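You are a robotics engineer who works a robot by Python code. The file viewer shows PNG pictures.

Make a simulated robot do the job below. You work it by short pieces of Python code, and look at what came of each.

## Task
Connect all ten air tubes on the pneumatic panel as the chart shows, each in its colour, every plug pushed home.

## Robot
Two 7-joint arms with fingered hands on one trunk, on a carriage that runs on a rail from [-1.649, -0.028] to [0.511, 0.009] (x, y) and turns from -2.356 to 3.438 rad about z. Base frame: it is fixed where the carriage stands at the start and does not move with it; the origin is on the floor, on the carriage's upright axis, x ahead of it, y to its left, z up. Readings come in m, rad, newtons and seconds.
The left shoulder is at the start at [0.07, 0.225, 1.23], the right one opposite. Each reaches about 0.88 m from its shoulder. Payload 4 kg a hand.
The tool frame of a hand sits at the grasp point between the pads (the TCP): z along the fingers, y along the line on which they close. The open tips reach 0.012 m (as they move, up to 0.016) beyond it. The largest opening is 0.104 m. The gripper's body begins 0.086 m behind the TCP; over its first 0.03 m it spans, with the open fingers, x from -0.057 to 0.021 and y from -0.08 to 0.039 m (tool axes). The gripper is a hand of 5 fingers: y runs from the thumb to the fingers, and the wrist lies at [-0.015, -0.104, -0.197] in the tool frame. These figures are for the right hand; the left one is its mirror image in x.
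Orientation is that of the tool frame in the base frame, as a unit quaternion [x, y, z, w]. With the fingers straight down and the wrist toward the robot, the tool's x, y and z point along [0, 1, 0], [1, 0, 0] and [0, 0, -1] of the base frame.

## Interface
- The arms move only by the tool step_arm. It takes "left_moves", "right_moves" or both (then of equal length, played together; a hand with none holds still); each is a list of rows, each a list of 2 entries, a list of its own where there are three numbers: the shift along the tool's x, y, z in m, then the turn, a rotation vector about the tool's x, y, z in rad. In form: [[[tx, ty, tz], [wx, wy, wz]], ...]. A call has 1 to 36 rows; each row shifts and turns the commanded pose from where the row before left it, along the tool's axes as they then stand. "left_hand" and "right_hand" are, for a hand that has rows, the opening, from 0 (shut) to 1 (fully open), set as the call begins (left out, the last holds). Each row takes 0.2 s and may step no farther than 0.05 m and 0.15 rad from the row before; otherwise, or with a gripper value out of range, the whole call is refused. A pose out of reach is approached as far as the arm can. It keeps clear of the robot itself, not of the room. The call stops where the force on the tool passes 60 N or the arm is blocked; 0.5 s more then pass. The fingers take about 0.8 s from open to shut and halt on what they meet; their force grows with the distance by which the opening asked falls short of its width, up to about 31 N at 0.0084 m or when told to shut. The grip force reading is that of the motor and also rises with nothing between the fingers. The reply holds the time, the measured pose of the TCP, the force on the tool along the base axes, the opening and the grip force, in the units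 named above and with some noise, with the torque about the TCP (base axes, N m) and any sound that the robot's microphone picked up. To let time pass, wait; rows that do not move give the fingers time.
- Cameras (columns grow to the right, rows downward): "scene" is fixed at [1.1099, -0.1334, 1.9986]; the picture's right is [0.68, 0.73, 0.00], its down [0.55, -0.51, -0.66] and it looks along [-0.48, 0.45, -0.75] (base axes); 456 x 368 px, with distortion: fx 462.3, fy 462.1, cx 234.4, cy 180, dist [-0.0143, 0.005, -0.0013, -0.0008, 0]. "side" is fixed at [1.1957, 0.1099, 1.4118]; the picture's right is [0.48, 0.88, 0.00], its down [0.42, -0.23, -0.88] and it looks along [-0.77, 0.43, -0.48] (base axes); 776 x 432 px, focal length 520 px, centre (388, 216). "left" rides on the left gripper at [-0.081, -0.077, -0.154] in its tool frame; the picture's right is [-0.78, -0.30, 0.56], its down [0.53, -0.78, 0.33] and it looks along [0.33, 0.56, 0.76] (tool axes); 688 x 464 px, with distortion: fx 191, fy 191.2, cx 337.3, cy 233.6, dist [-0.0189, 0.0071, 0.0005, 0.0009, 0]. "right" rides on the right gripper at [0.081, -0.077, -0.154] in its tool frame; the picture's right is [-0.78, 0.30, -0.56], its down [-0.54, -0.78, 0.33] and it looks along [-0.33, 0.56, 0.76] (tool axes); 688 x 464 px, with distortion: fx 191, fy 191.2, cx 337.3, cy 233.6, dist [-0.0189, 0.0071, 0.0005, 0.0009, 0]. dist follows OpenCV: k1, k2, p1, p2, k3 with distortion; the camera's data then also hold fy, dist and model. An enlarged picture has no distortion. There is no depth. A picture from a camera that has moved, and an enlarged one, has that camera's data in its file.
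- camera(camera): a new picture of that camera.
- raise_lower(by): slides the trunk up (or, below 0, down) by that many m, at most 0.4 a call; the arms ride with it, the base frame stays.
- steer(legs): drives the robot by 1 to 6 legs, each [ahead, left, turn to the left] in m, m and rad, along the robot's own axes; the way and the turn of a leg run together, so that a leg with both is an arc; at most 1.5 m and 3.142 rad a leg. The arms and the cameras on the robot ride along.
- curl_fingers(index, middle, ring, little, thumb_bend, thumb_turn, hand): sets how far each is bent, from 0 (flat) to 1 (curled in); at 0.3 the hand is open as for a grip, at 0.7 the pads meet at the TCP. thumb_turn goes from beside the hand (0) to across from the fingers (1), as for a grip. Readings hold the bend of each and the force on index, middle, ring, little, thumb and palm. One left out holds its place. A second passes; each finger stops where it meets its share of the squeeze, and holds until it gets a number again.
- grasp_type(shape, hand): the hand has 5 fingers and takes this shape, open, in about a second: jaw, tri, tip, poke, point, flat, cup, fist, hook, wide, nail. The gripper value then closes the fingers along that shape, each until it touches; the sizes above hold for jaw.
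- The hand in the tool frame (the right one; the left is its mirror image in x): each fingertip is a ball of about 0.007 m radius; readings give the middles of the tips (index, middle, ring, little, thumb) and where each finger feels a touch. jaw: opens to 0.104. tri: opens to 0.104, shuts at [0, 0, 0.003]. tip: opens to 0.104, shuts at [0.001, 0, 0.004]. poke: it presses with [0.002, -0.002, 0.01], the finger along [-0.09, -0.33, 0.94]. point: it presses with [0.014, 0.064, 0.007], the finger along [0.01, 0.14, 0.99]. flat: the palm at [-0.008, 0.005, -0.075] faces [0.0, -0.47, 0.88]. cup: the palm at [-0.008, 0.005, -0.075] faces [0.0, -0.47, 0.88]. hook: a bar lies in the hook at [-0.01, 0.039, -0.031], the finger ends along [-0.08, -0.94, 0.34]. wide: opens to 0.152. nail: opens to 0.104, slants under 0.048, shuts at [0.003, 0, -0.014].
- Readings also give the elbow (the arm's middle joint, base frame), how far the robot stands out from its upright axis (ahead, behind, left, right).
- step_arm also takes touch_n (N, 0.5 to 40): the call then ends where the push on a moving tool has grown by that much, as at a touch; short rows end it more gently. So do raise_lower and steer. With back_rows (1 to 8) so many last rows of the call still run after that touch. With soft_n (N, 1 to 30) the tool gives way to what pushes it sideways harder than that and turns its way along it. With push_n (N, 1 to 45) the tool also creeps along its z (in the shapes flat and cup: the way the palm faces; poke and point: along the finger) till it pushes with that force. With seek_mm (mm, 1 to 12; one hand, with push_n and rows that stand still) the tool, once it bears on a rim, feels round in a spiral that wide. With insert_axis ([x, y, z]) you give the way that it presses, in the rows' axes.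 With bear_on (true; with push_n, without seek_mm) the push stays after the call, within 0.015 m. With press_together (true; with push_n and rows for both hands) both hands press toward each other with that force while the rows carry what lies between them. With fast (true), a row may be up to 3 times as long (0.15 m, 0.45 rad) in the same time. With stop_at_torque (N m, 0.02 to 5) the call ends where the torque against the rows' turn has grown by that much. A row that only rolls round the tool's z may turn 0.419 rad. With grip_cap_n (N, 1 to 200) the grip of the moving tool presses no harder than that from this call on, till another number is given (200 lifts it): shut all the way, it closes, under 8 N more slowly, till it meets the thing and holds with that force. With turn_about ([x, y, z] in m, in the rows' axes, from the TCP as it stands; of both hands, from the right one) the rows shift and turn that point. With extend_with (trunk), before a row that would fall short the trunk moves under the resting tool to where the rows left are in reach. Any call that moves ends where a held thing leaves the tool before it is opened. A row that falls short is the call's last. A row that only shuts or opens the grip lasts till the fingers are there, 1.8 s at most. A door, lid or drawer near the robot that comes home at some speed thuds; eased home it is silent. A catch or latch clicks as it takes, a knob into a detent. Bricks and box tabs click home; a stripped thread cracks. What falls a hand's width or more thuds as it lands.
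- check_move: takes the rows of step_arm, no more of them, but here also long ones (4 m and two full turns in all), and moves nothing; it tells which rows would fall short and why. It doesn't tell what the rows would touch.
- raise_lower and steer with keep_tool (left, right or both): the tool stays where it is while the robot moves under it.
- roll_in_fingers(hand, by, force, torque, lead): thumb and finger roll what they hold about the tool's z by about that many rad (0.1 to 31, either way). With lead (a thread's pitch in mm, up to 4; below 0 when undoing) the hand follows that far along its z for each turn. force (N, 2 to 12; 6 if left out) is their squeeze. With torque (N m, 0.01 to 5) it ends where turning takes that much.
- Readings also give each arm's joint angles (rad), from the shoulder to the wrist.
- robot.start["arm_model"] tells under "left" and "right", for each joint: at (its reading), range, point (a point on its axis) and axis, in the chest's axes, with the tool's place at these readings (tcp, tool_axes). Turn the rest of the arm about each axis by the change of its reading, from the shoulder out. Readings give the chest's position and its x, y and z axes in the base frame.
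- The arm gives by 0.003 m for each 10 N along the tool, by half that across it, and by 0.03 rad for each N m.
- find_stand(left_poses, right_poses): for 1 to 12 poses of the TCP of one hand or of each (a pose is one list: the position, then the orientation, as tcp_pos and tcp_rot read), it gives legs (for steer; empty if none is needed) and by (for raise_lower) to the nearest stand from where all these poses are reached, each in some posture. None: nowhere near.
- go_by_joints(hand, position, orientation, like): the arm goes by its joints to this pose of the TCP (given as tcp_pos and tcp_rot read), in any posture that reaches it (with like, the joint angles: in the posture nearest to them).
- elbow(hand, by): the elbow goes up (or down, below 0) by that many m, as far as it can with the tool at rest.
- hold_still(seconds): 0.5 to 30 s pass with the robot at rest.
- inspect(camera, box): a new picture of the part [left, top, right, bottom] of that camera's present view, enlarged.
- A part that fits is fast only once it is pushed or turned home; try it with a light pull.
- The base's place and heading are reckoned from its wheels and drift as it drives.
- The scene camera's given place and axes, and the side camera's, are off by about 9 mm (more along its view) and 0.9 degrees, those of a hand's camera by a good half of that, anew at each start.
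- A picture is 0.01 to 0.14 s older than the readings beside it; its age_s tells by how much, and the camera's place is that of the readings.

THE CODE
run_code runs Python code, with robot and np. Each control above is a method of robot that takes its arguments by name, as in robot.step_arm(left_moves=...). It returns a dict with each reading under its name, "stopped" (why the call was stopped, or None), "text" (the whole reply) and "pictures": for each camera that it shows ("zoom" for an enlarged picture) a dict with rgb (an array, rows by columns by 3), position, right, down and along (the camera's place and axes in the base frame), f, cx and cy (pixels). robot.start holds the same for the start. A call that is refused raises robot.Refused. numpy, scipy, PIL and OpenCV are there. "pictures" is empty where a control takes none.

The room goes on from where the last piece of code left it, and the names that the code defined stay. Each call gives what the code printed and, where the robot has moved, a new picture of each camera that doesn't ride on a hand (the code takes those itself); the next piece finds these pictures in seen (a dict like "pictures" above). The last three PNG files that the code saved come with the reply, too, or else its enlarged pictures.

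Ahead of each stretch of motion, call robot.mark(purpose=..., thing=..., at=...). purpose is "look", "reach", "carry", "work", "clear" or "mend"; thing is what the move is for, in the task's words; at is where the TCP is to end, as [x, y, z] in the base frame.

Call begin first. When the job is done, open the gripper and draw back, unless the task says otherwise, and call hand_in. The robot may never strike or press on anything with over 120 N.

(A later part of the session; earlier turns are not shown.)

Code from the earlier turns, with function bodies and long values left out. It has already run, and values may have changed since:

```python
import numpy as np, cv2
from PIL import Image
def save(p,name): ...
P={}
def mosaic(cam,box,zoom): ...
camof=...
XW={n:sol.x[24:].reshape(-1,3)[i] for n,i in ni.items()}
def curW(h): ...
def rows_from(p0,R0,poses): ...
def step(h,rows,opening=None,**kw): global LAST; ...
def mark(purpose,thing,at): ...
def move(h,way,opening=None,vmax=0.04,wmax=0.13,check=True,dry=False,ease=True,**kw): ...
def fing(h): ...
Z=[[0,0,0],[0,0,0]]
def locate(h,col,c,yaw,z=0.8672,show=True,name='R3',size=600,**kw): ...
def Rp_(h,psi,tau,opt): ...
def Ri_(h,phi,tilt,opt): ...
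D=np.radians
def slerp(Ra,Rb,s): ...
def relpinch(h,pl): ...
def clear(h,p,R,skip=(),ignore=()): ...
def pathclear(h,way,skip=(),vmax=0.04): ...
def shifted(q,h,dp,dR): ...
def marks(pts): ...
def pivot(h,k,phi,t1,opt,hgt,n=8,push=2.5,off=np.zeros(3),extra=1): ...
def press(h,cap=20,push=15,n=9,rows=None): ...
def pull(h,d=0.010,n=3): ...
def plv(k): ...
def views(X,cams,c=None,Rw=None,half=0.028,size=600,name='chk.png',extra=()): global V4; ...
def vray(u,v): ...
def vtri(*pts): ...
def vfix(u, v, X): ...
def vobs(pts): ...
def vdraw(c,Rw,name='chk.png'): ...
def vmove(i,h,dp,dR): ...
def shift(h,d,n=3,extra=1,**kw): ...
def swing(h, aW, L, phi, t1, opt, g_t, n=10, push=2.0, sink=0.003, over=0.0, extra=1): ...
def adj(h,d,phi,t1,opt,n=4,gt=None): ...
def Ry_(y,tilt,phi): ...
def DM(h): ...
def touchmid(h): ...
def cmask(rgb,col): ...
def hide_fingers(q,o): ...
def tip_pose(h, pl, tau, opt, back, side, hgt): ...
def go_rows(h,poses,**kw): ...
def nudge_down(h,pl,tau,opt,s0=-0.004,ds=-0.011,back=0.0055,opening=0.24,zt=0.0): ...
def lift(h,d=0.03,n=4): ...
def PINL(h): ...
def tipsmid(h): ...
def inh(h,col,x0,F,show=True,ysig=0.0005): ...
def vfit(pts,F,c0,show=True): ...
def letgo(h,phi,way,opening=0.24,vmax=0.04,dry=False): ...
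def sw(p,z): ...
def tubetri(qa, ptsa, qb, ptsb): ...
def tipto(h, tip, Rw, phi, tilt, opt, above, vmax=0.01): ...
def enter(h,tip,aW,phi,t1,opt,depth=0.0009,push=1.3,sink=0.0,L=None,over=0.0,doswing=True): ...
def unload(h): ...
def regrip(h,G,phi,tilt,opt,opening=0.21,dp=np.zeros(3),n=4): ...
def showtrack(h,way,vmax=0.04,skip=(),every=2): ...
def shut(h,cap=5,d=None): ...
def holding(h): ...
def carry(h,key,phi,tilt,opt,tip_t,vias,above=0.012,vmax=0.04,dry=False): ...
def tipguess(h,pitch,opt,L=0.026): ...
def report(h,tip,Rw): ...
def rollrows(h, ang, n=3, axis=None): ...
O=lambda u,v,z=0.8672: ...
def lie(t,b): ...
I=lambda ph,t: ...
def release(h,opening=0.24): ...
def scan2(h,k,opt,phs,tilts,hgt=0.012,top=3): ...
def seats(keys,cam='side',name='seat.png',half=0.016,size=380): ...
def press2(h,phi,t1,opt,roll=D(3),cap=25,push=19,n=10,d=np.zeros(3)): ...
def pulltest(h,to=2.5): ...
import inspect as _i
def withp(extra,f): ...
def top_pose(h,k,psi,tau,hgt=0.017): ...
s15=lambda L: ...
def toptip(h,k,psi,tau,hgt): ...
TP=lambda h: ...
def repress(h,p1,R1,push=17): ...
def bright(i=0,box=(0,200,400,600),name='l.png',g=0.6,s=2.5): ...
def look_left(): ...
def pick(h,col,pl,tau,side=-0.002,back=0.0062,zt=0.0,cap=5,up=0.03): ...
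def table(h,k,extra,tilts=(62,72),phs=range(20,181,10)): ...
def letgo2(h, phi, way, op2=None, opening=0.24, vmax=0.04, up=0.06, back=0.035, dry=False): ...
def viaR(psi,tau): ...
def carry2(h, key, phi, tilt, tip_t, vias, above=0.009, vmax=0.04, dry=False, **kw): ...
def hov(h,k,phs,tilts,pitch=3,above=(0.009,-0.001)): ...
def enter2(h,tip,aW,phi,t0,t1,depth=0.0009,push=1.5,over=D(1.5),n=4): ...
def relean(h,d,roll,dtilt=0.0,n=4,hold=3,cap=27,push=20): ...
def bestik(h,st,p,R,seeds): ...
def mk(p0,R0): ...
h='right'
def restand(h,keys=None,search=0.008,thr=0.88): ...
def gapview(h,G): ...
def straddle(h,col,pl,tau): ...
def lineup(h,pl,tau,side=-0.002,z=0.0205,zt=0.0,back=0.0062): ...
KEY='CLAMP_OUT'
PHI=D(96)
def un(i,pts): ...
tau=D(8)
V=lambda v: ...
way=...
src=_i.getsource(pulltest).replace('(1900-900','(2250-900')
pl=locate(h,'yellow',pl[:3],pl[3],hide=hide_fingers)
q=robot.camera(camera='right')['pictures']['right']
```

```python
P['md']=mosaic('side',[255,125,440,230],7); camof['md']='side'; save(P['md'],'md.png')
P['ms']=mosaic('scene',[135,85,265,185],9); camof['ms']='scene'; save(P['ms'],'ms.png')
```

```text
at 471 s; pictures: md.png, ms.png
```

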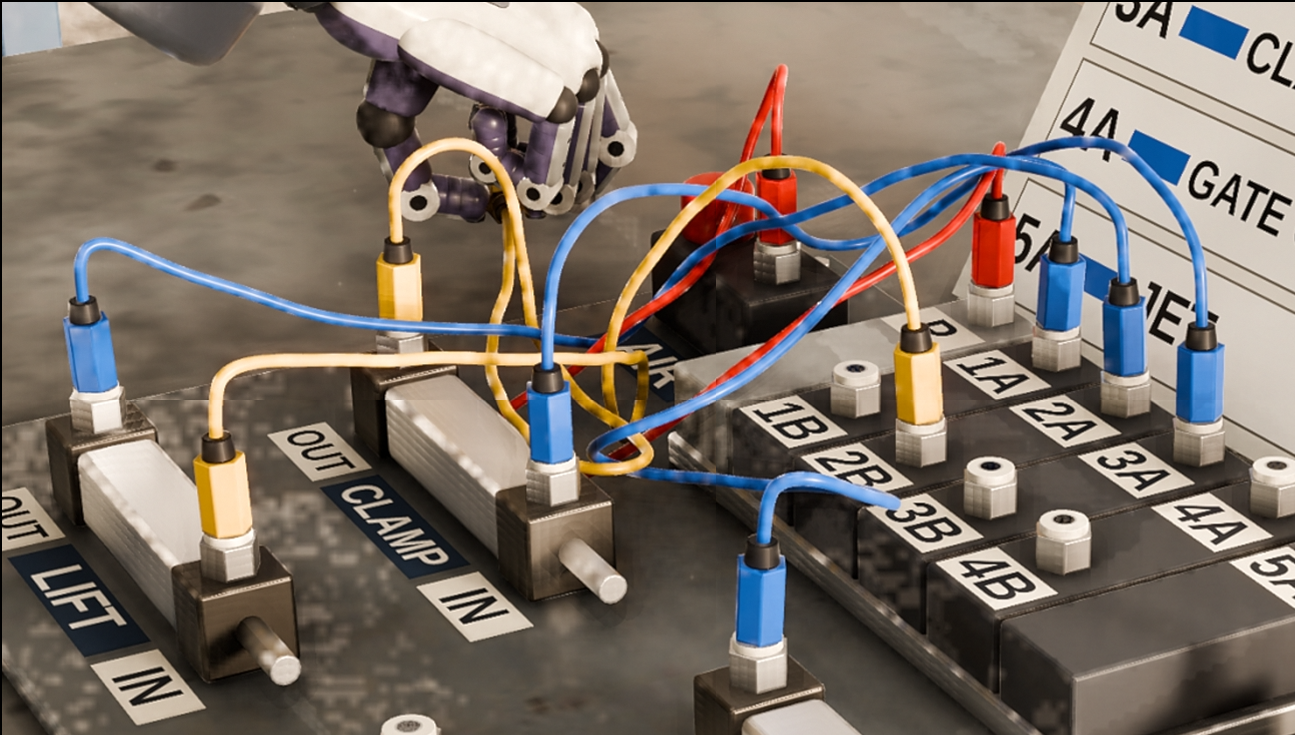

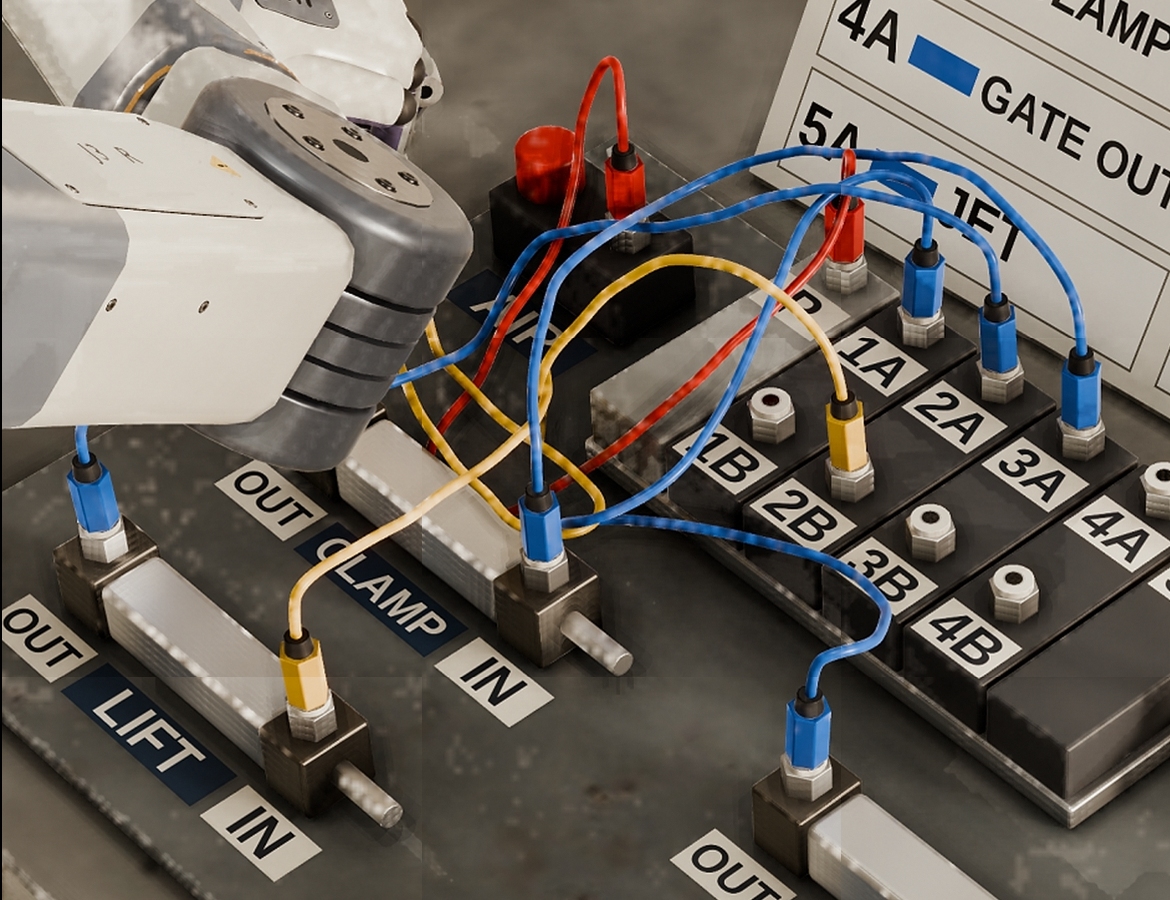

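```python
KEY='3B'; PHI=D(146); CARRY='yellow plug to 3B'
vias=[(-0.052,0.60,0.93,168,4),(-0.02,0.575,0.995,200,-8),(0.05,0.555,1.04,245,-22),(0.14,0.555,1.045,290,-32),(0.24,0.58,1.025,318,-42),(0.315,0.615,0.995,326,-52)]
way=[V(v) for v in vias]
print(pathclear(h,way)); showtrack(h,way); move(h,way,dry=True)
hov(h,'3B',[140,146,150],[58,64])
print(robot.start['arm_model']['right'] if False else '')
```

```text
(0.0329, 'r_pip', 'airblock', 0)
0 [-0.059  0.609  0.898] (0.0329, 'r_pip', 'airblock') [ 0.87  0.12 -1.24  1.13  0.18 -1.43  1.77] 0.0 0.52 [0.25 0.4  1.14]
2 [-0.046  0.594  0.947] (0.0674, 'r_pip', 'knob') [ 0.91  0.22 -1.25  1.36  0.26 -1.52  1.56] 0.0 0.49 [0.28 0.42 1.16]
4 [-0.033  0.583  0.976] (0.0949, 'r_pip', 'knob') [ 0.96  0.3  -1.28  1.52  0.33 -1.52  1.36] 0.0 0.48 [0.3  0.44 1.17]
6 [-0.019  0.574  0.997] (0.0907, 't_ip', 'pCLAMP_OUT') [ 1.01  0.39 -1.32  1.63  0.4  -1.49  1.15] 0.0 0.52 [0.33 0.45 1.19]
8 [0.    0.566 1.015] (0.0863, 't_ip', 'pCLAMP_OUT') [ 1.04  0.49 -1.36  1.78  0.43 -1.42  0.97] 0.0 0.59 [0.36 0.46 1.21]
10 [0.022 0.559 1.031] (0.0897, 't_ip', 'pCLAMP_OUT') [ 1.07  0.61 -1.39  1.9   0.48 -1.32  0.77] 0.0 0.61 [0.4  0.46 1.22]
12 [0.046 0.555 1.039] (0.0967, 't_ip', 'pCLAMP_OUT') [ 1.09  0.73 -1.4   1.99  0.54 -1.19  0.53] 0.0 0.52 [0.44 0.45 1.24]
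14 [0.071 0.555 1.042] (0.0998, 't_tip', 'pCLAMP_OUT') [ 1.08  0.87 -1.4   2.05  0.61 -0.97  0.26] 0.0 0.46 [0.48 0.44 1.25]
16 [0.097 0.555 1.044] (0.1015, 'i_tip', 'pCLAMP_OUT') [ 1.07  1.01 -1.42  2.07  0.78 -0.75 -0.09] 0.0 0.44 [0.52 0.42 1.27]
18 [0.128 0.555 1.045] (0.1062, 'i_dip', 'pCLAMP_OUT') [ 1.11  1.14 -1.47  2.05  1.14 -0.56 -0.63] 0.0 0.46 [0.55 0.4  1.29]
20 [0.168 0.559 1.042] (0.101, 'i_tip', 'pCLAMP_IN') [ 1.06  1.26 -1.44  1.98  1.75 -0.51 -1.47] 0.0 0.53 [0.58 0.37 1.3 ]
22 [0.219 0.573 1.03 ] (0.0809, 't_ip', 'p2B') [ 0.82  1.31 -1.2   1.8   2.23 -0.73 -2.23] 0.0 0.63 [0.6  0.35 1.29]
24 [0.28  0.597 1.011] (0.0722, 'i_tip', 'p2B') [ 0.59  1.3  -0.97  1.54  2.46 -1.   -2.74] 0.0 0.27 [0.6  0.34 1.27]
26 [0.315 0.615 0.995] (0.0694, 'i_pip', 'pPUSHER_OUT') [ 0.44  1.21 -0.76  1.33  2.45 -1.21 -2.91] 0.0 0.09 [0.59 0.34 1.24]
27 rows; check: every row is in reach
right fingertips at the last pose, as now bent (base frame): [[0.321, 0.597, 1.0], [0.352, 0.593, 1.037], [0.349, 0.6, 1.054], [0.347, 0.601, 1.067], [0.337, 0.618, 1.002]]
140 58 [(10.3, 'i_dip', 'p2B'), (29.8, 't_ip', 'p3A')] [(8.2, 'i_dip', 'p2B'), (27.3, 'i_tip', 'manifold')]
140 64 [(12.9, 'i_dip', 'p2B'), (32.6, 't_ip', 'p3A')] [(10.7, 'i_dip', 'p2B'), (27.5, 't_ip', 'p4B')]
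146 58 [(12.4, 'i_dip', 'p2B'), (26.6, 't_ip', 'p3A')] [(10.4, 'i_dip', 'p2B'), (24.5, 't_ip', 'p3A')]
146 64 [(14.9, 'i_dip', 'p2B'), (29.2, 't_ip', 'p3A')] [(13.0, 'i_dip', 'p2B'), (27.0, 't_ip', 'p3A')]
150 58 [(13.8, 'i_dip', 'p2B'), (23.4, 'cam', 'pJET')] [(12.0, 'i_dip', 'p2B'), (20.8, 'cam', 'pJET')]
150 64 [(16.4, 'i_dip', 'p2B'), (19.9, 'cam', 'pJET')] [(14.6, 'i_dip', 'p2B'), (18.7, 'cam', 'pJET')]
at 471 s; pictures: scene, side
```

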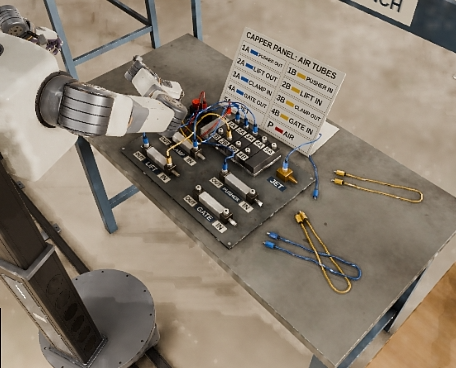

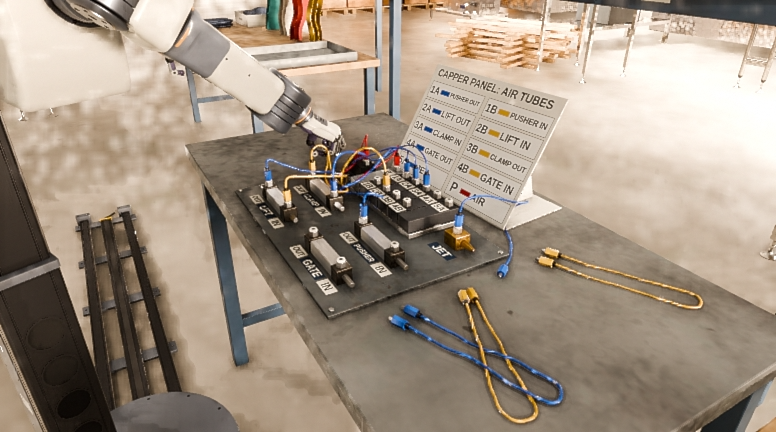

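```python
R1=Ri_(h,PHI,D(64),1); p1=XW[KEY]+[0,0,0.009]-R1@tipguess(h,3,1); R2=Ri_(h,PHI,D(74),1); p2=XW[KEY]+[0,0,0.013]-R2@touchmid(h)
for vs in ([(-0.052,0.60,0.93,168,4),(-0.02,0.575,0.995,198,-12),(0.05,0.555,1.04,238,-38),(0.14,0.555,1.045,275,-56),(0.24,0.58,1.025,305,-60),(0.305,0.62,0.99,324,-60)],
           [(-0.052,0.60,0.93,168,4),(-0.02,0.575,0.995,200,-8),(0.05,0.555,1.04,245,-22),(0.14,0.555,1.045,290,-32),(0.24,0.58,1.025,318,-42),(0.315,0.615,0.995,326,-52)]):
    way=[V(v) for v in vs]+[(p1,R1),(p2,R2)]; print(pathclear(h,way,skip=(KEY,))); showtrack(h,way,skip=(KEY,),every=3)
print([ (j['range']) for j in robot.start['arm_model']['right']['joints']] if 'joints' in robot.start['arm_model']['right'] else robot.start['arm_model']['right'])
```

```text
(0.0086, 'cam', 'panel', 29)
0 [-0.059  0.609  0.897] (0.0327, 'r_pip', 'airblock') [ 0.87  0.12 -1.24  1.13  0.18 -1.42  1.77] 0.0 0.52 [0.25 0.4  1.14]
3 [-0.04   0.588  0.963] (0.0828, 'r_pip', 'knob') [ 0.94  0.24 -1.27  1.42  0.29 -1.56  1.46] 0.0 0.45 [0.29 0.43 1.16]
6 [-0.019  0.575  0.996] (0.0928, 't_ip', 'pCLAMP_OUT') [ 1.03  0.34 -1.35  1.59  0.38 -1.57  1.17] 0.0 0.44 [0.31 0.45 1.19]
9 [0.009 0.563 1.022] (0.087, 't_ip', 'pCLAMP_OUT') [ 1.09  0.44 -1.46  1.8   0.34 -1.56  0.95] 0.0 0.45 [0.34 0.46 1.21]
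12 [0.043 0.555 1.039] (0.0926, 't_ip', 'pCLAMP_OUT') [ 1.12  0.58 -1.54  1.99  0.26 -1.49  0.69] 0.0 0.52 [0.39 0.46 1.23]
15 [0.084 0.555 1.043] (0.0962, 'i_tip', 'pCLAMP_OUT') [ 1.05  0.82 -1.57  2.16  0.06 -1.21  0.45] 0.0 0.35 [0.47 0.44 1.24]
18 [0.135 0.555 1.045] (0.0966, 't_ip', 'pCLAMP_IN') [ 0.92  1.13 -1.54  2.24 -0.14 -0.74  0.26] 0.0 0.28 [0.56 0.39 1.26]
21 [0.203 0.567 1.035] (0.0846, 'i_dip', 'pCLAMP_IN') [ 0.53  1.38 -1.14  2.06 -0.42  0.02  0.31] 0.0 0.45 [0.62 0.32 1.29]
24 [0.285 0.601 1.009] (0.0698, 'i_tip', 'p2B') [ 0.22  1.31 -0.7   1.58 -0.45  0.84  0.09] 0.0 0.93 [0.62 0.31 1.26]
27 [0.271 0.641 0.945] (0.0135, 'i_dip', 'p2B') [ 0.44  0.97 -0.76  1.05 -0.6   1.25 -0.12] 0.0 0.76 [0.55 0.35 1.18]
29 [0.279 0.636 0.934] (0.0086, 'cam', 'panel') [ 0.4   0.92 -0.73  0.95 -0.52  1.33 -0.3 ] 0.0 0.68 [0.54 0.34 1.16]
(0.0086, 'cam', 'panel', 29)
0 [-0.059  0.609  0.898] (0.0329, 'r_pip', 'airblock') [ 0.87  0.12 -1.24  1.13  0.18 -1.43  1.77] 0.0 0.52 [0.25 0.4  1.14]
3 [-0.04   0.588  0.963] (0.0823, 'r_pip', 'knob') [ 0.93  0.26 -1.26  1.45  0.29 -1.53  1.46] 0.0 0.48 [0.29 0.43 1.16]
6 [-0.018  0.574  0.997] (0.0906, 't_ip', 'pCLAMP_OUT') [ 1.01  0.39 -1.32  1.64  0.4  -1.49  1.15] 0.0 0.52 [0.33 0.45 1.19]
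9 [0.011 0.562 1.024] (0.0872, 't_ip', 'pCLAMP_OUT') [ 1.06  0.55 -1.38  1.85  0.45 -1.37  0.87] 0.0 0.64 [0.38 0.46 1.21]
12 [0.047 0.555 1.04 ] (0.0969, 't_ip', 'pCLAMP_OUT') [ 1.09  0.73 -1.4   2.    0.54 -1.18  0.53] 0.0 0.52 [0.44 0.45 1.24]
15 [0.084 0.555 1.043] (0.1003, 'i_tip', 'pCLAMP_OUT') [ 1.07  0.94 -1.41  2.07  0.68 -0.85  0.09] 0.0 0.45 [0.5  0.43 1.26]
18 [0.13  0.555 1.045] (0.1065, 'i_dip', 'pCLAMP_OUT') [ 1.11  1.14 -1.47  2.05  1.16 -0.56 -0.66] 0.0 0.46 [0.56 0.4  1.29]
21 [0.194 0.566 1.037] (0.0914, 't_ip', 'p2B') [ 0.93  1.3  -1.32  1.9   2.06 -0.6  -1.92] 0.0 0.62 [0.59 0.36 1.3 ]
24 [0.294 0.599 1.01 ] (0.0778, 'i_tip', 'p2B') [ 0.57  1.31 -0.96  1.51  2.49 -1.04 -2.78] 0.0 0.22 [0.61 0.34 1.28]
27 [0.271 0.641 0.946] (0.0135, 'i_dip', 'p2B') [ 0.29  0.48  0.31  1.06  1.57 -1.73 -3.  ] 0.001 0.0 [0.44 0.31 1.08]
29 [0.279 0.636 0.934] (0.0086, 'cam', 'panel') [ 0.28  0.25  0.7   1.05  1.29 -1.94 -3.  ] 0.082 0.0 [0.38 0.29 1.05]
{'at': [1.68791, -0.02025, -1.58842, 1.29207, -2.08078, 1.42646, -1.78739], 'range': [[-1.15192, 2.96706], [-0.40143, 2.56563], [-2.56563, 2.56563], [0.03491, 2.51327], [-2.86234, 2.86234], [-2.00713, 2.00713], [-3.00197, 3.00197]], 'point': [[0.07, -0.155, 0.0], [0.07, -0.225, 0.0], [0.1713, -0.2229, 0.0119], [0.4072, -0.1981, 0.0393], [0.4526, -0.1042, 0.043], [0.5083, 0.1061, 0.0459], [0.5414, 0.1061, 0.0019]], 'axis': [[0.0, -1.0, 0.0], [0.1169, 0.0, -0.9931], [0.9929, 0.0203, 0.1168], [-0.1172, 0.0176, 0.993], [0.2558, 0.9666, 0.0131], [-0.7803, 0.2145, -0.5875], [0.6016, 0.0004, -0.7988]], 'slides': [False, False, False, False, False, False, False], 'tcp': [0.6126, 0.1212, -0.1514], 'tool_axes': [[-0.0007, 1.0, 0.0], [1.0, 0.0007, -0.0003], [-0.0003, 0.0, -1.0]]}
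at 471 s; pictures: none, as the robot has not moved
```

```python
vs=[(-0.052,0.60,0.93,168,4),(-0.02,0.575,0.995,198,-12),(0.05,0.555,1.035,238,-38),(0.15,0.557,1.04,278,-56)]
way=[V(v) for v in vs]
mark('carry',CARRY,p1); move(h,way,opening=0,grip_cap_n=10); fing(h); print(holding(h))
P['md']=mosaic('side',[255,95,440,230],6); camof['md']='side'; save(P['md'],'md.png')
views(curW(h)[0]+curW(h)[1]@touchmid(h),[h,'side'],half=0.04)
```

```text
t 476.1 stopped None | pos [0.1529, 0.5571, 1.0421] F [-0.5, 0.1, 0.0] T [-0.03, 0.0, -0.01] open 0.0078 grip 9.6
   q [1.187, 1.192, -1.848, 2.21, -0.284, -0.602, 0.433] elbow [0.5649, 0.3893, 1.3005] chest [0.1482, 0.0035, 1.3572] base [0.1513, 0.004, 1.963]
    ['right_touch: [[0.0033, 0.0058, -0.0151], -, -, -, [0.003, -0.0079, -0.0145]]', "right joints allow a turn about the tool's z of: [4.189, -3.665]", 'stops so far: 1, the hardest at 72 N']
   tips [0.0025, 0.0103, -0.0145] [0.0034, -0.0133, -0.0149] ff [8.2, 0.1, 0.0, 0.0, 7.9, 0.0] tipsW [[0.1422, 0.5434, 1.0481], [0.1657, 0.5458, 1.0476]]
True
at 477 s; pictures: scene, side, md.png, chk.png
```

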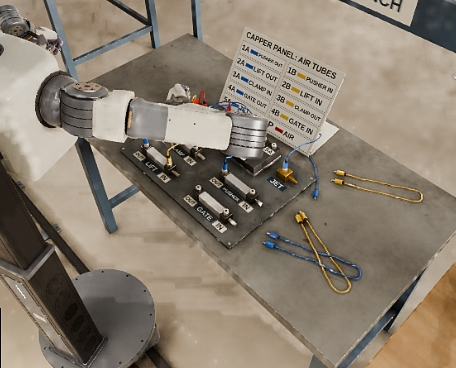

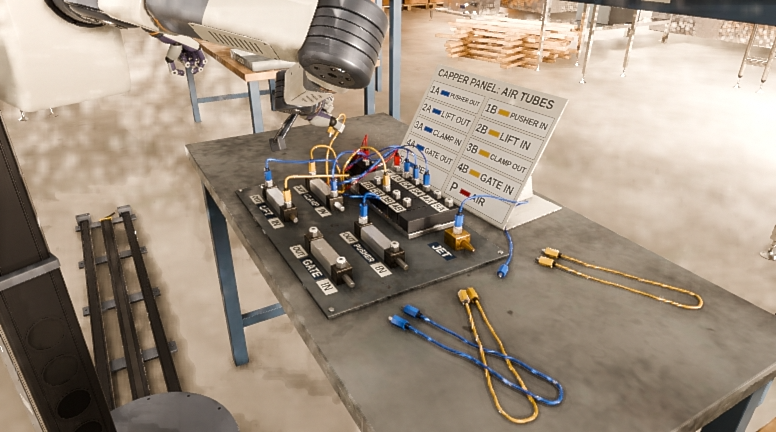

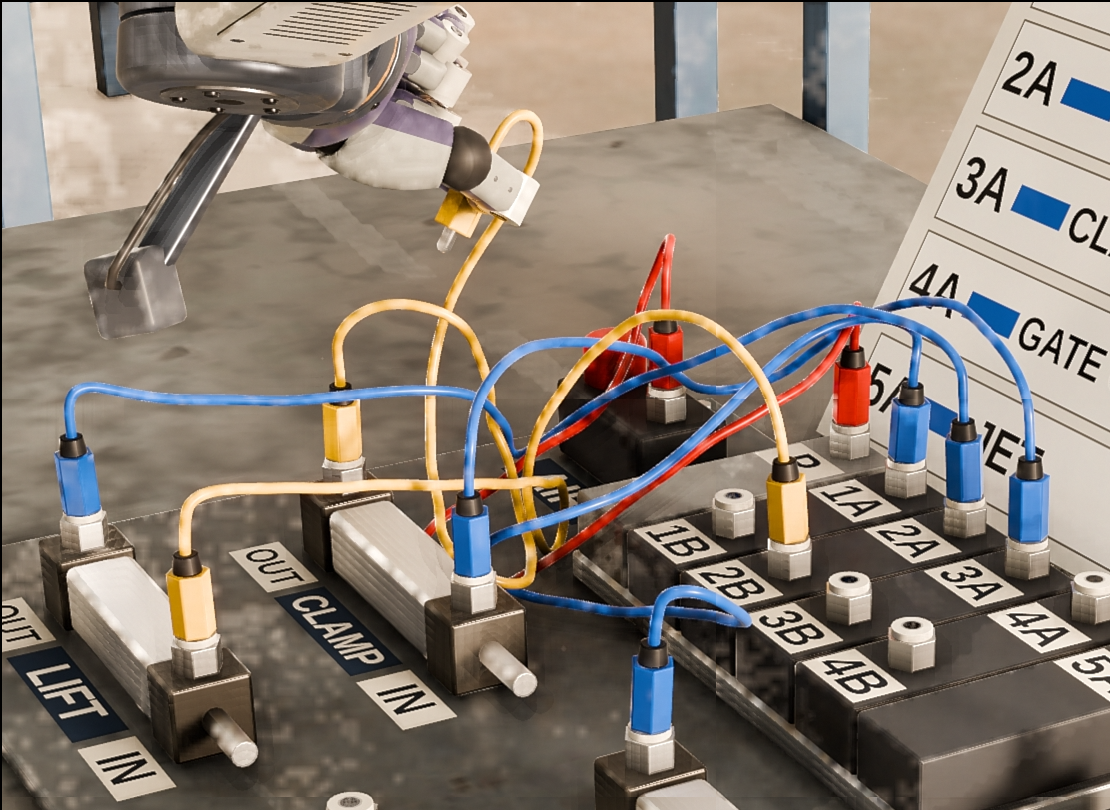

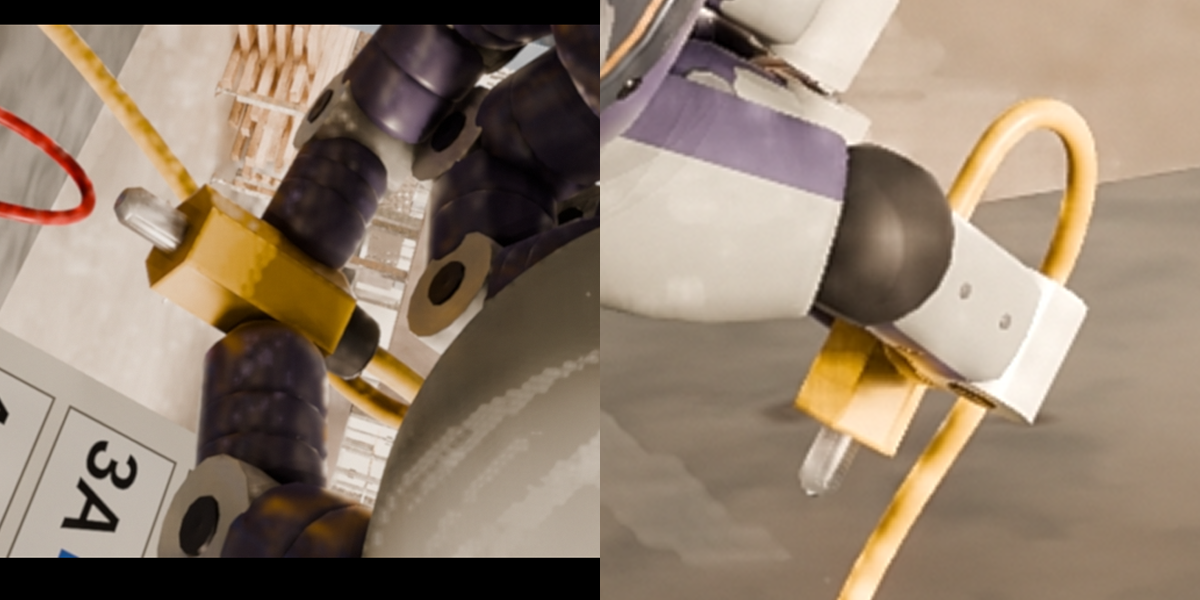

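```python
vs=[(0.225,0.58,1.028,302,-60),(0.288,0.622,0.995,322,-62)]
way=[V(v) for v in vs]+[(p1+[0.006,-0.002,0.02],R1)]
print(pathclear(h,way,skip=(KEY,))); showtrack(h,way,skip=(KEY,),every=2,vmax=0.025)
move(h,way,vmax=0.025); fing(h); print(holding(h))
P['md']=mosaic('side',[255,95,440,230],6); camof['md']='side'; save(P['md'],'md.png')
views(XW[KEY]+[0,0,0.03],[h,'side'],half=0.04)
```

```text
(0.0272, 'i_dip', 'p2B', 8)
0 [0.16  0.56  1.041] (0.0929, 't_ip', 'pCLAMP_IN') [ 1.13  1.24 -1.79  2.2  -0.31 -0.5   0.4 ] 0.0 0.31 [0.58 0.38 1.3 ]
2 [0.199 0.57  1.035] (0.0852, 'i_dip', 'pCLAMP_IN') [ 0.63  1.38 -1.24  2.06 -0.74 -0.02  0.64] 0.0 0.45 [0.61 0.33 1.29]
4 [0.241 0.587 1.023] (0.0723, 't_tip', 'p2B') [ 0.03  1.29 -0.5   1.82 -0.6   0.51  0.3 ] 0.0 0.69 [0.62 0.29 1.25]
6 [0.283 0.613 1.004] (0.0597, 'i_tip', 'p2B') [ 0.16  1.19 -0.51  1.49 -0.61  0.97  0.15] 0.0 1.02 [0.61 0.31 1.23]
8 [0.281 0.635 0.978] (0.0349, 'i_dip', 'p2B') [ 0.36  1.04 -0.61  1.21 -0.69  1.22  0.05] 0.0 0.79 [0.57 0.33 1.19]
9 [0.277 0.639 0.972] (0.0272, 'i_dip', 'p2B') [ 0.39  1.01 -0.64  1.16 -0.7   1.25  0.03] 0.0 0.76 [0.56 0.34 1.19]
t 483.5 stopped None | pos [0.2783, 0.6379, 0.9704] F [0.0, 0.5, 1.1] T [-0.02, 0.0, 0.0] open 0.0074 grip 10.5
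   q [0.548, 1.077, -0.929, 1.141, -0.508, 1.197, -0.066] elbow [0.5626, 0.3532, 1.2148] chest [0.1492, 0.003, 1.357] base [0.1513, 0.004, 1.963]
    ['right_touch: [[0.0039, 0.0053, -0.0136], -, -, -, [0.0037, -0.0081, -0.0135]]', "right joints allow a turn about the tool's z of: [2.618, -2.269]", 'stops so far: 1, the hardest at 72 N']
   tips [0.0048, 0.0101, -0.0136] [0.0029, -0.0123, -0.0143] ff [8.8, 0.0, 0.0, 0.1, 8.5, 0.1] tipsW [[0.2822, 0.6228, 0.9721], [0.2945, 0.6415, 0.9741]]
True
at 484 s; pictures: scene, side, md.png, chk.png
```

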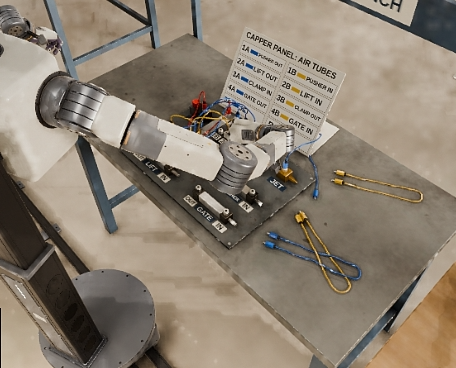

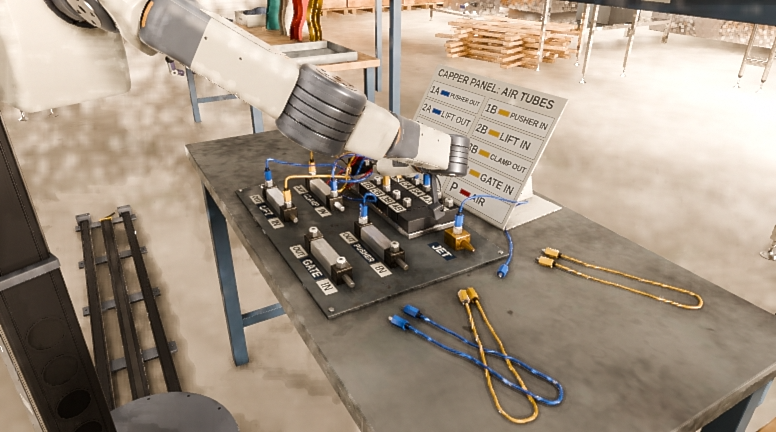

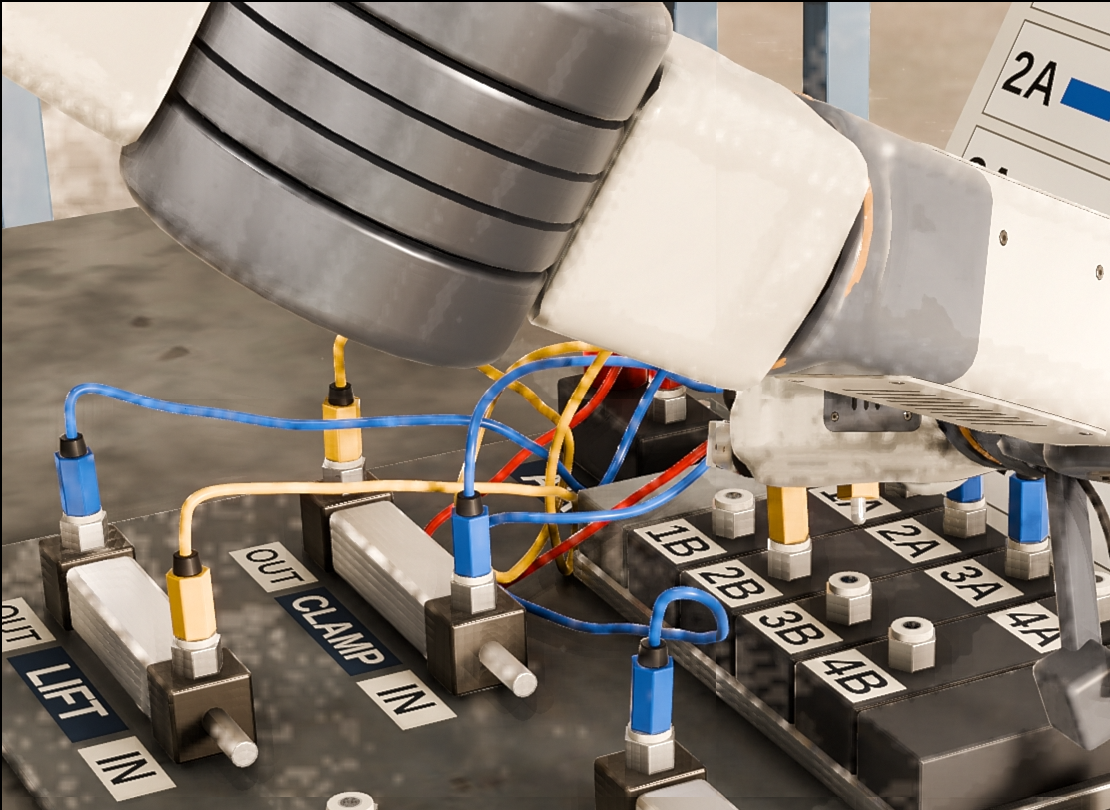

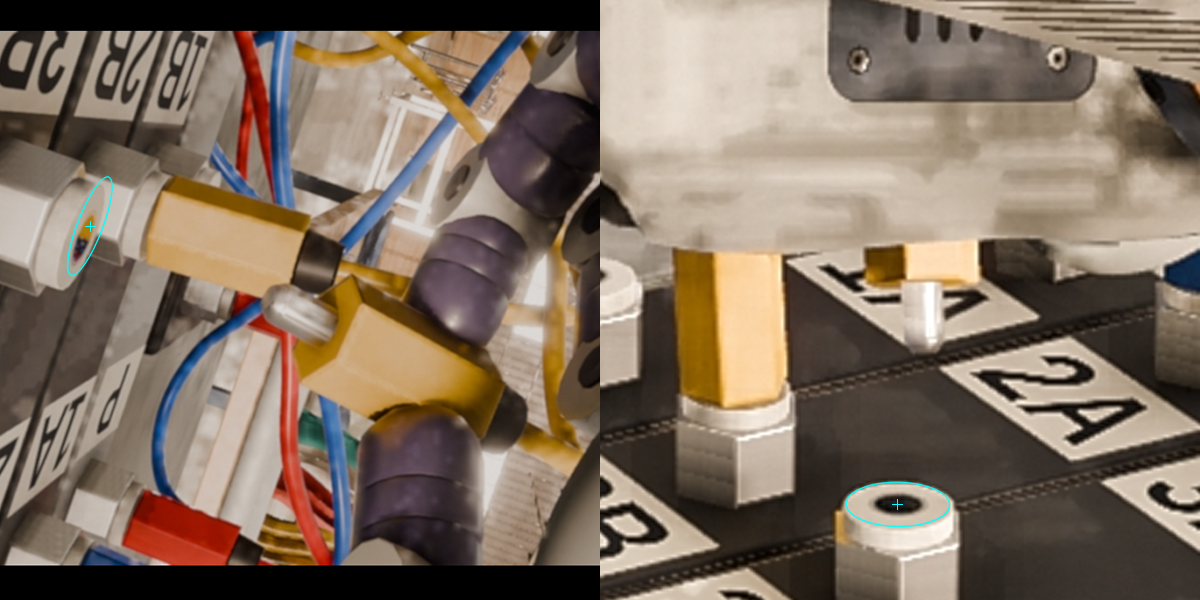

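```python
views(XW[KEY]+[0,0,0.024],[h,'side'],half=0.034,size=700); bright(0,box=(40,180,680,620),s=1.9,g=0.8)
```

```text
at 484 s; pictures: chk.png, l.png
```

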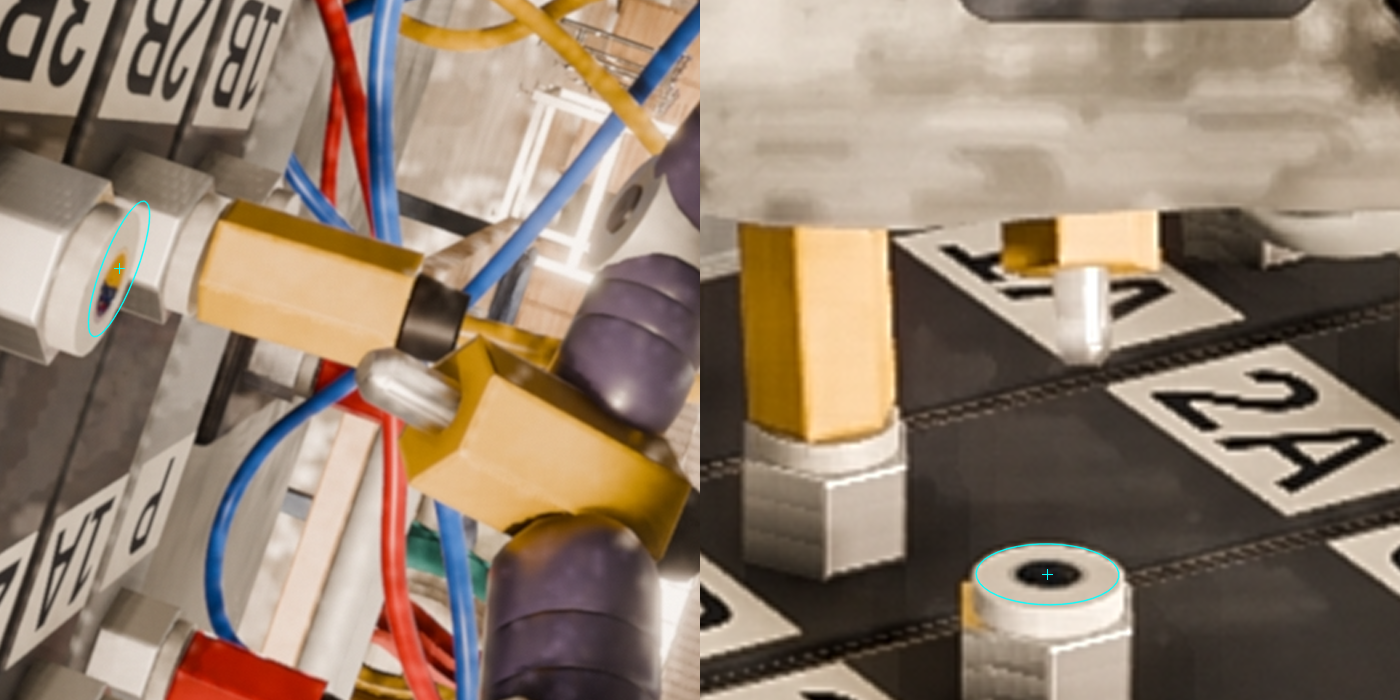

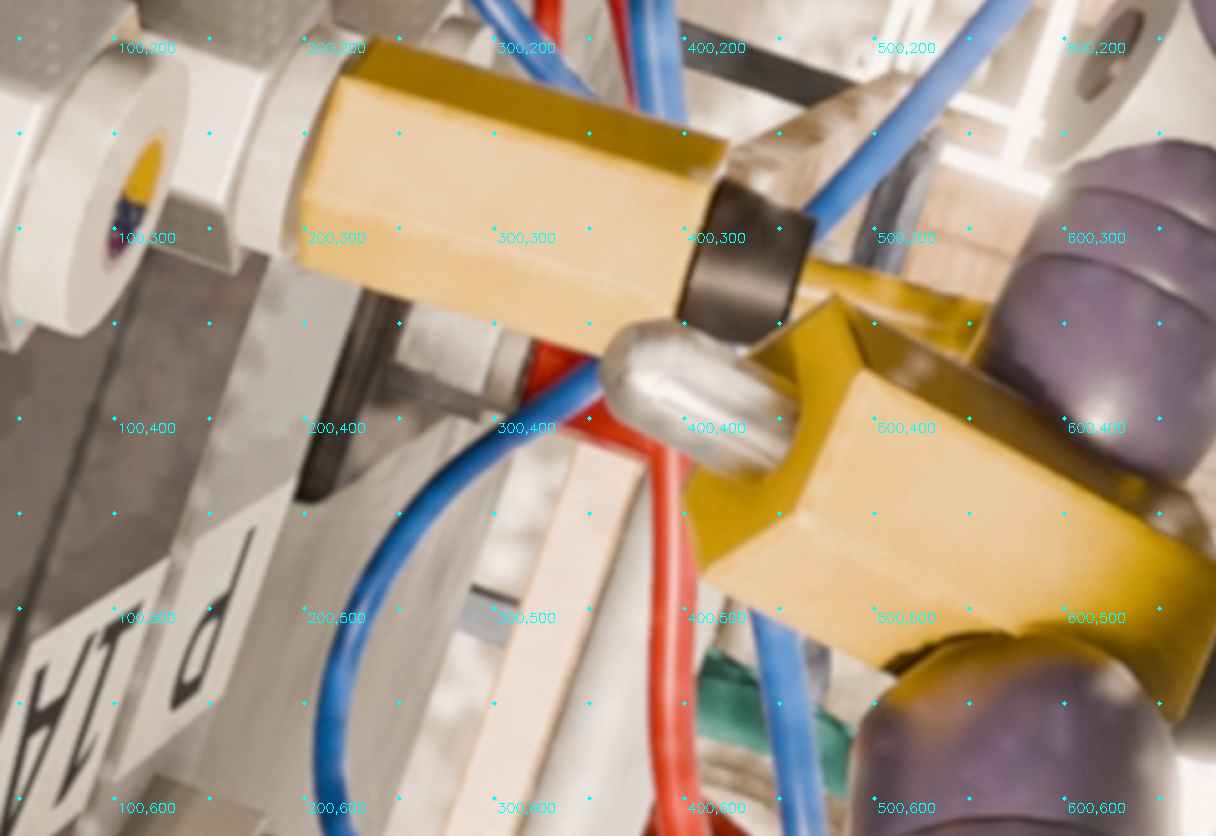

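```python
vfix(110,285.5,XW[KEY]); vfix(1048,574.5,XW[KEY])
p,R=curW(h); c0=p+R@tipguess(h,3,1,0.005)
cW,Rw,tip=vfit([('tip',357,369),('front',479.5,335),('front',493,373),('front',460.5,449),('front',409,481.5),('front',399,438.5),('front',434,364),('rear',688,487),('rear',660,558),('tip',1084,365),('front',1003,271),('front',1057,264),('front',1162,268)],R@Rp_(h,0,D(3),1).T,c0)
report(h,tip,Rw)
```

```text
res [[0.5, -0.4], [0.0, -0.5], [0.2, -0.0], [-0.3, 0.6], [-0.2, 0.6], [-0.4, 0.2], [-0.3, 0.1], [0.6, -0.5], [0.1, 0.3], [-0.1, 0.0], [-0.4, -0.0], [0.2, 0.0], [-0.1, 0.0]]
tip-port [10.1 -2.2 26.9] a [ 0.43  -0.194 -0.882] lean 28.1
L 0.0273 pinch off axis [-0.0016  0.001  -0.001 ] a_t [ 0.996 -0.082 -0.028] pitch -1.6 corner in tool [-0.07 -0.94  0.33]
at 484 s; pictures: chk.png
```

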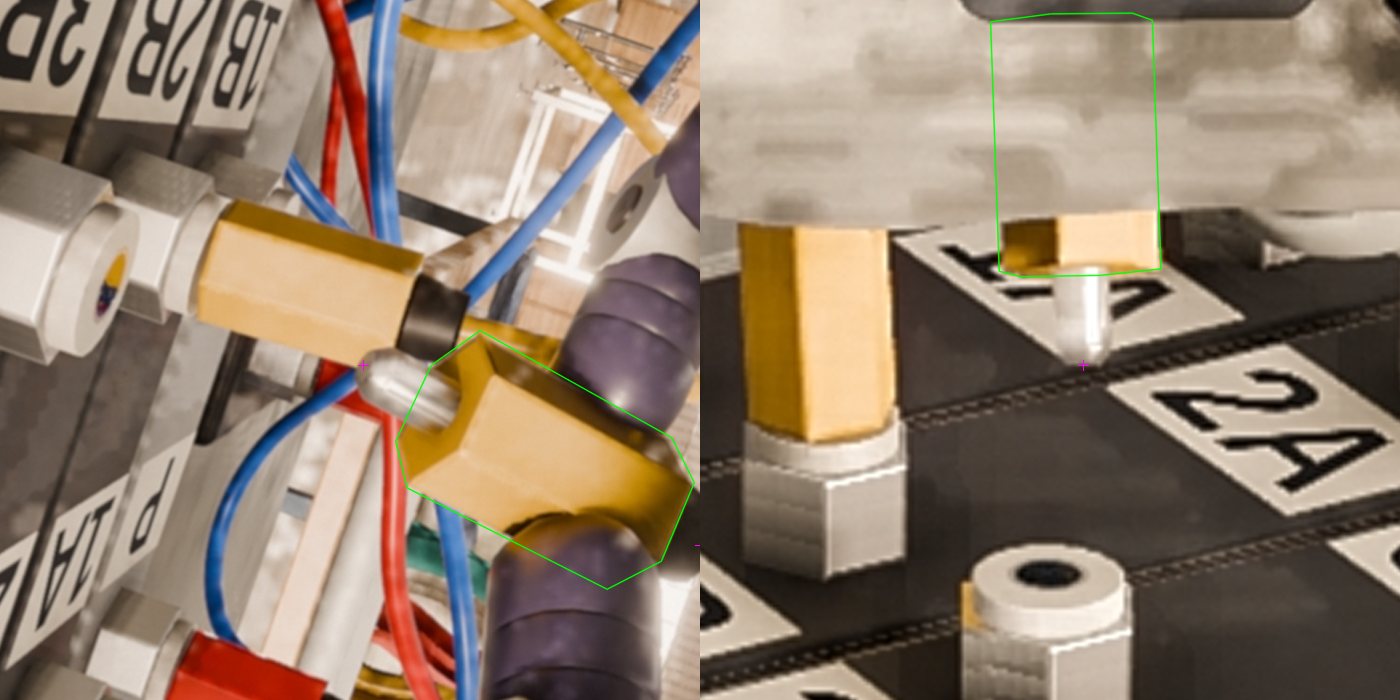

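```python
def closer(h,tip,phi,t0,above=0.005,n=5):
    p0,R0=curW(h); tt=R0.T@(tip-p0); R1=Ri_(h,phi,t0,1); d=XW[KEY]+[0,0,above]-tip; poses=[]
    for i in range(1,n+1):
        s=min(1,i/(n-1)); R=slerp(R0,R1,s); poses.append((tip+d*[s,s,i/n]-R@tt,R))
    print('clear',min(clear(h,p,R,skip=(KEY,)) for p,R in poses))
    step(h,rows_from(p0,R0,poses)+[Z]); return tt
Rt=curW(h)[1].T@Rw
tt=closer(h,tip,PHI,D(69))
p,R=curW(h); tipP=p+R@tt; cP=tipP-(R@Rt)[:,0]*0.0212
views(XW[KEY]+[0,0,0.012],[h,'side'],half=0.026); bright(0,box=(50,120,600,520),s=2.2,g=0.8)
```

```text
clear (0.0119, 'i_dip', 'p2B')
t 485.3 stopped None | pos [0.2708, 0.6404, 0.9514] F [0.9, -0.1, -0.5] T [-0.01, 0.04, 0.01] open 0.0074 grip 10.2
   q [0.508, 1.0, -0.895, 1.042, -0.469, 1.236, -0.208] elbow [0.5489, 0.3573, 1.1905] chest [0.1493, 0.0029, 1.357] base [0.1513, 0.004, 1.963]
    ['right_touch: [[0.0033, 0.0058, -0.014], -, -, -, [0.0032, -0.008, -0.0134]]', "right joints allow a turn about the tool's z of: [2.793, -2.094]", 'stops so far: 1, the hardest at 72 N']
at 486 s; pictures: scene, side, chk.png, l.png
```

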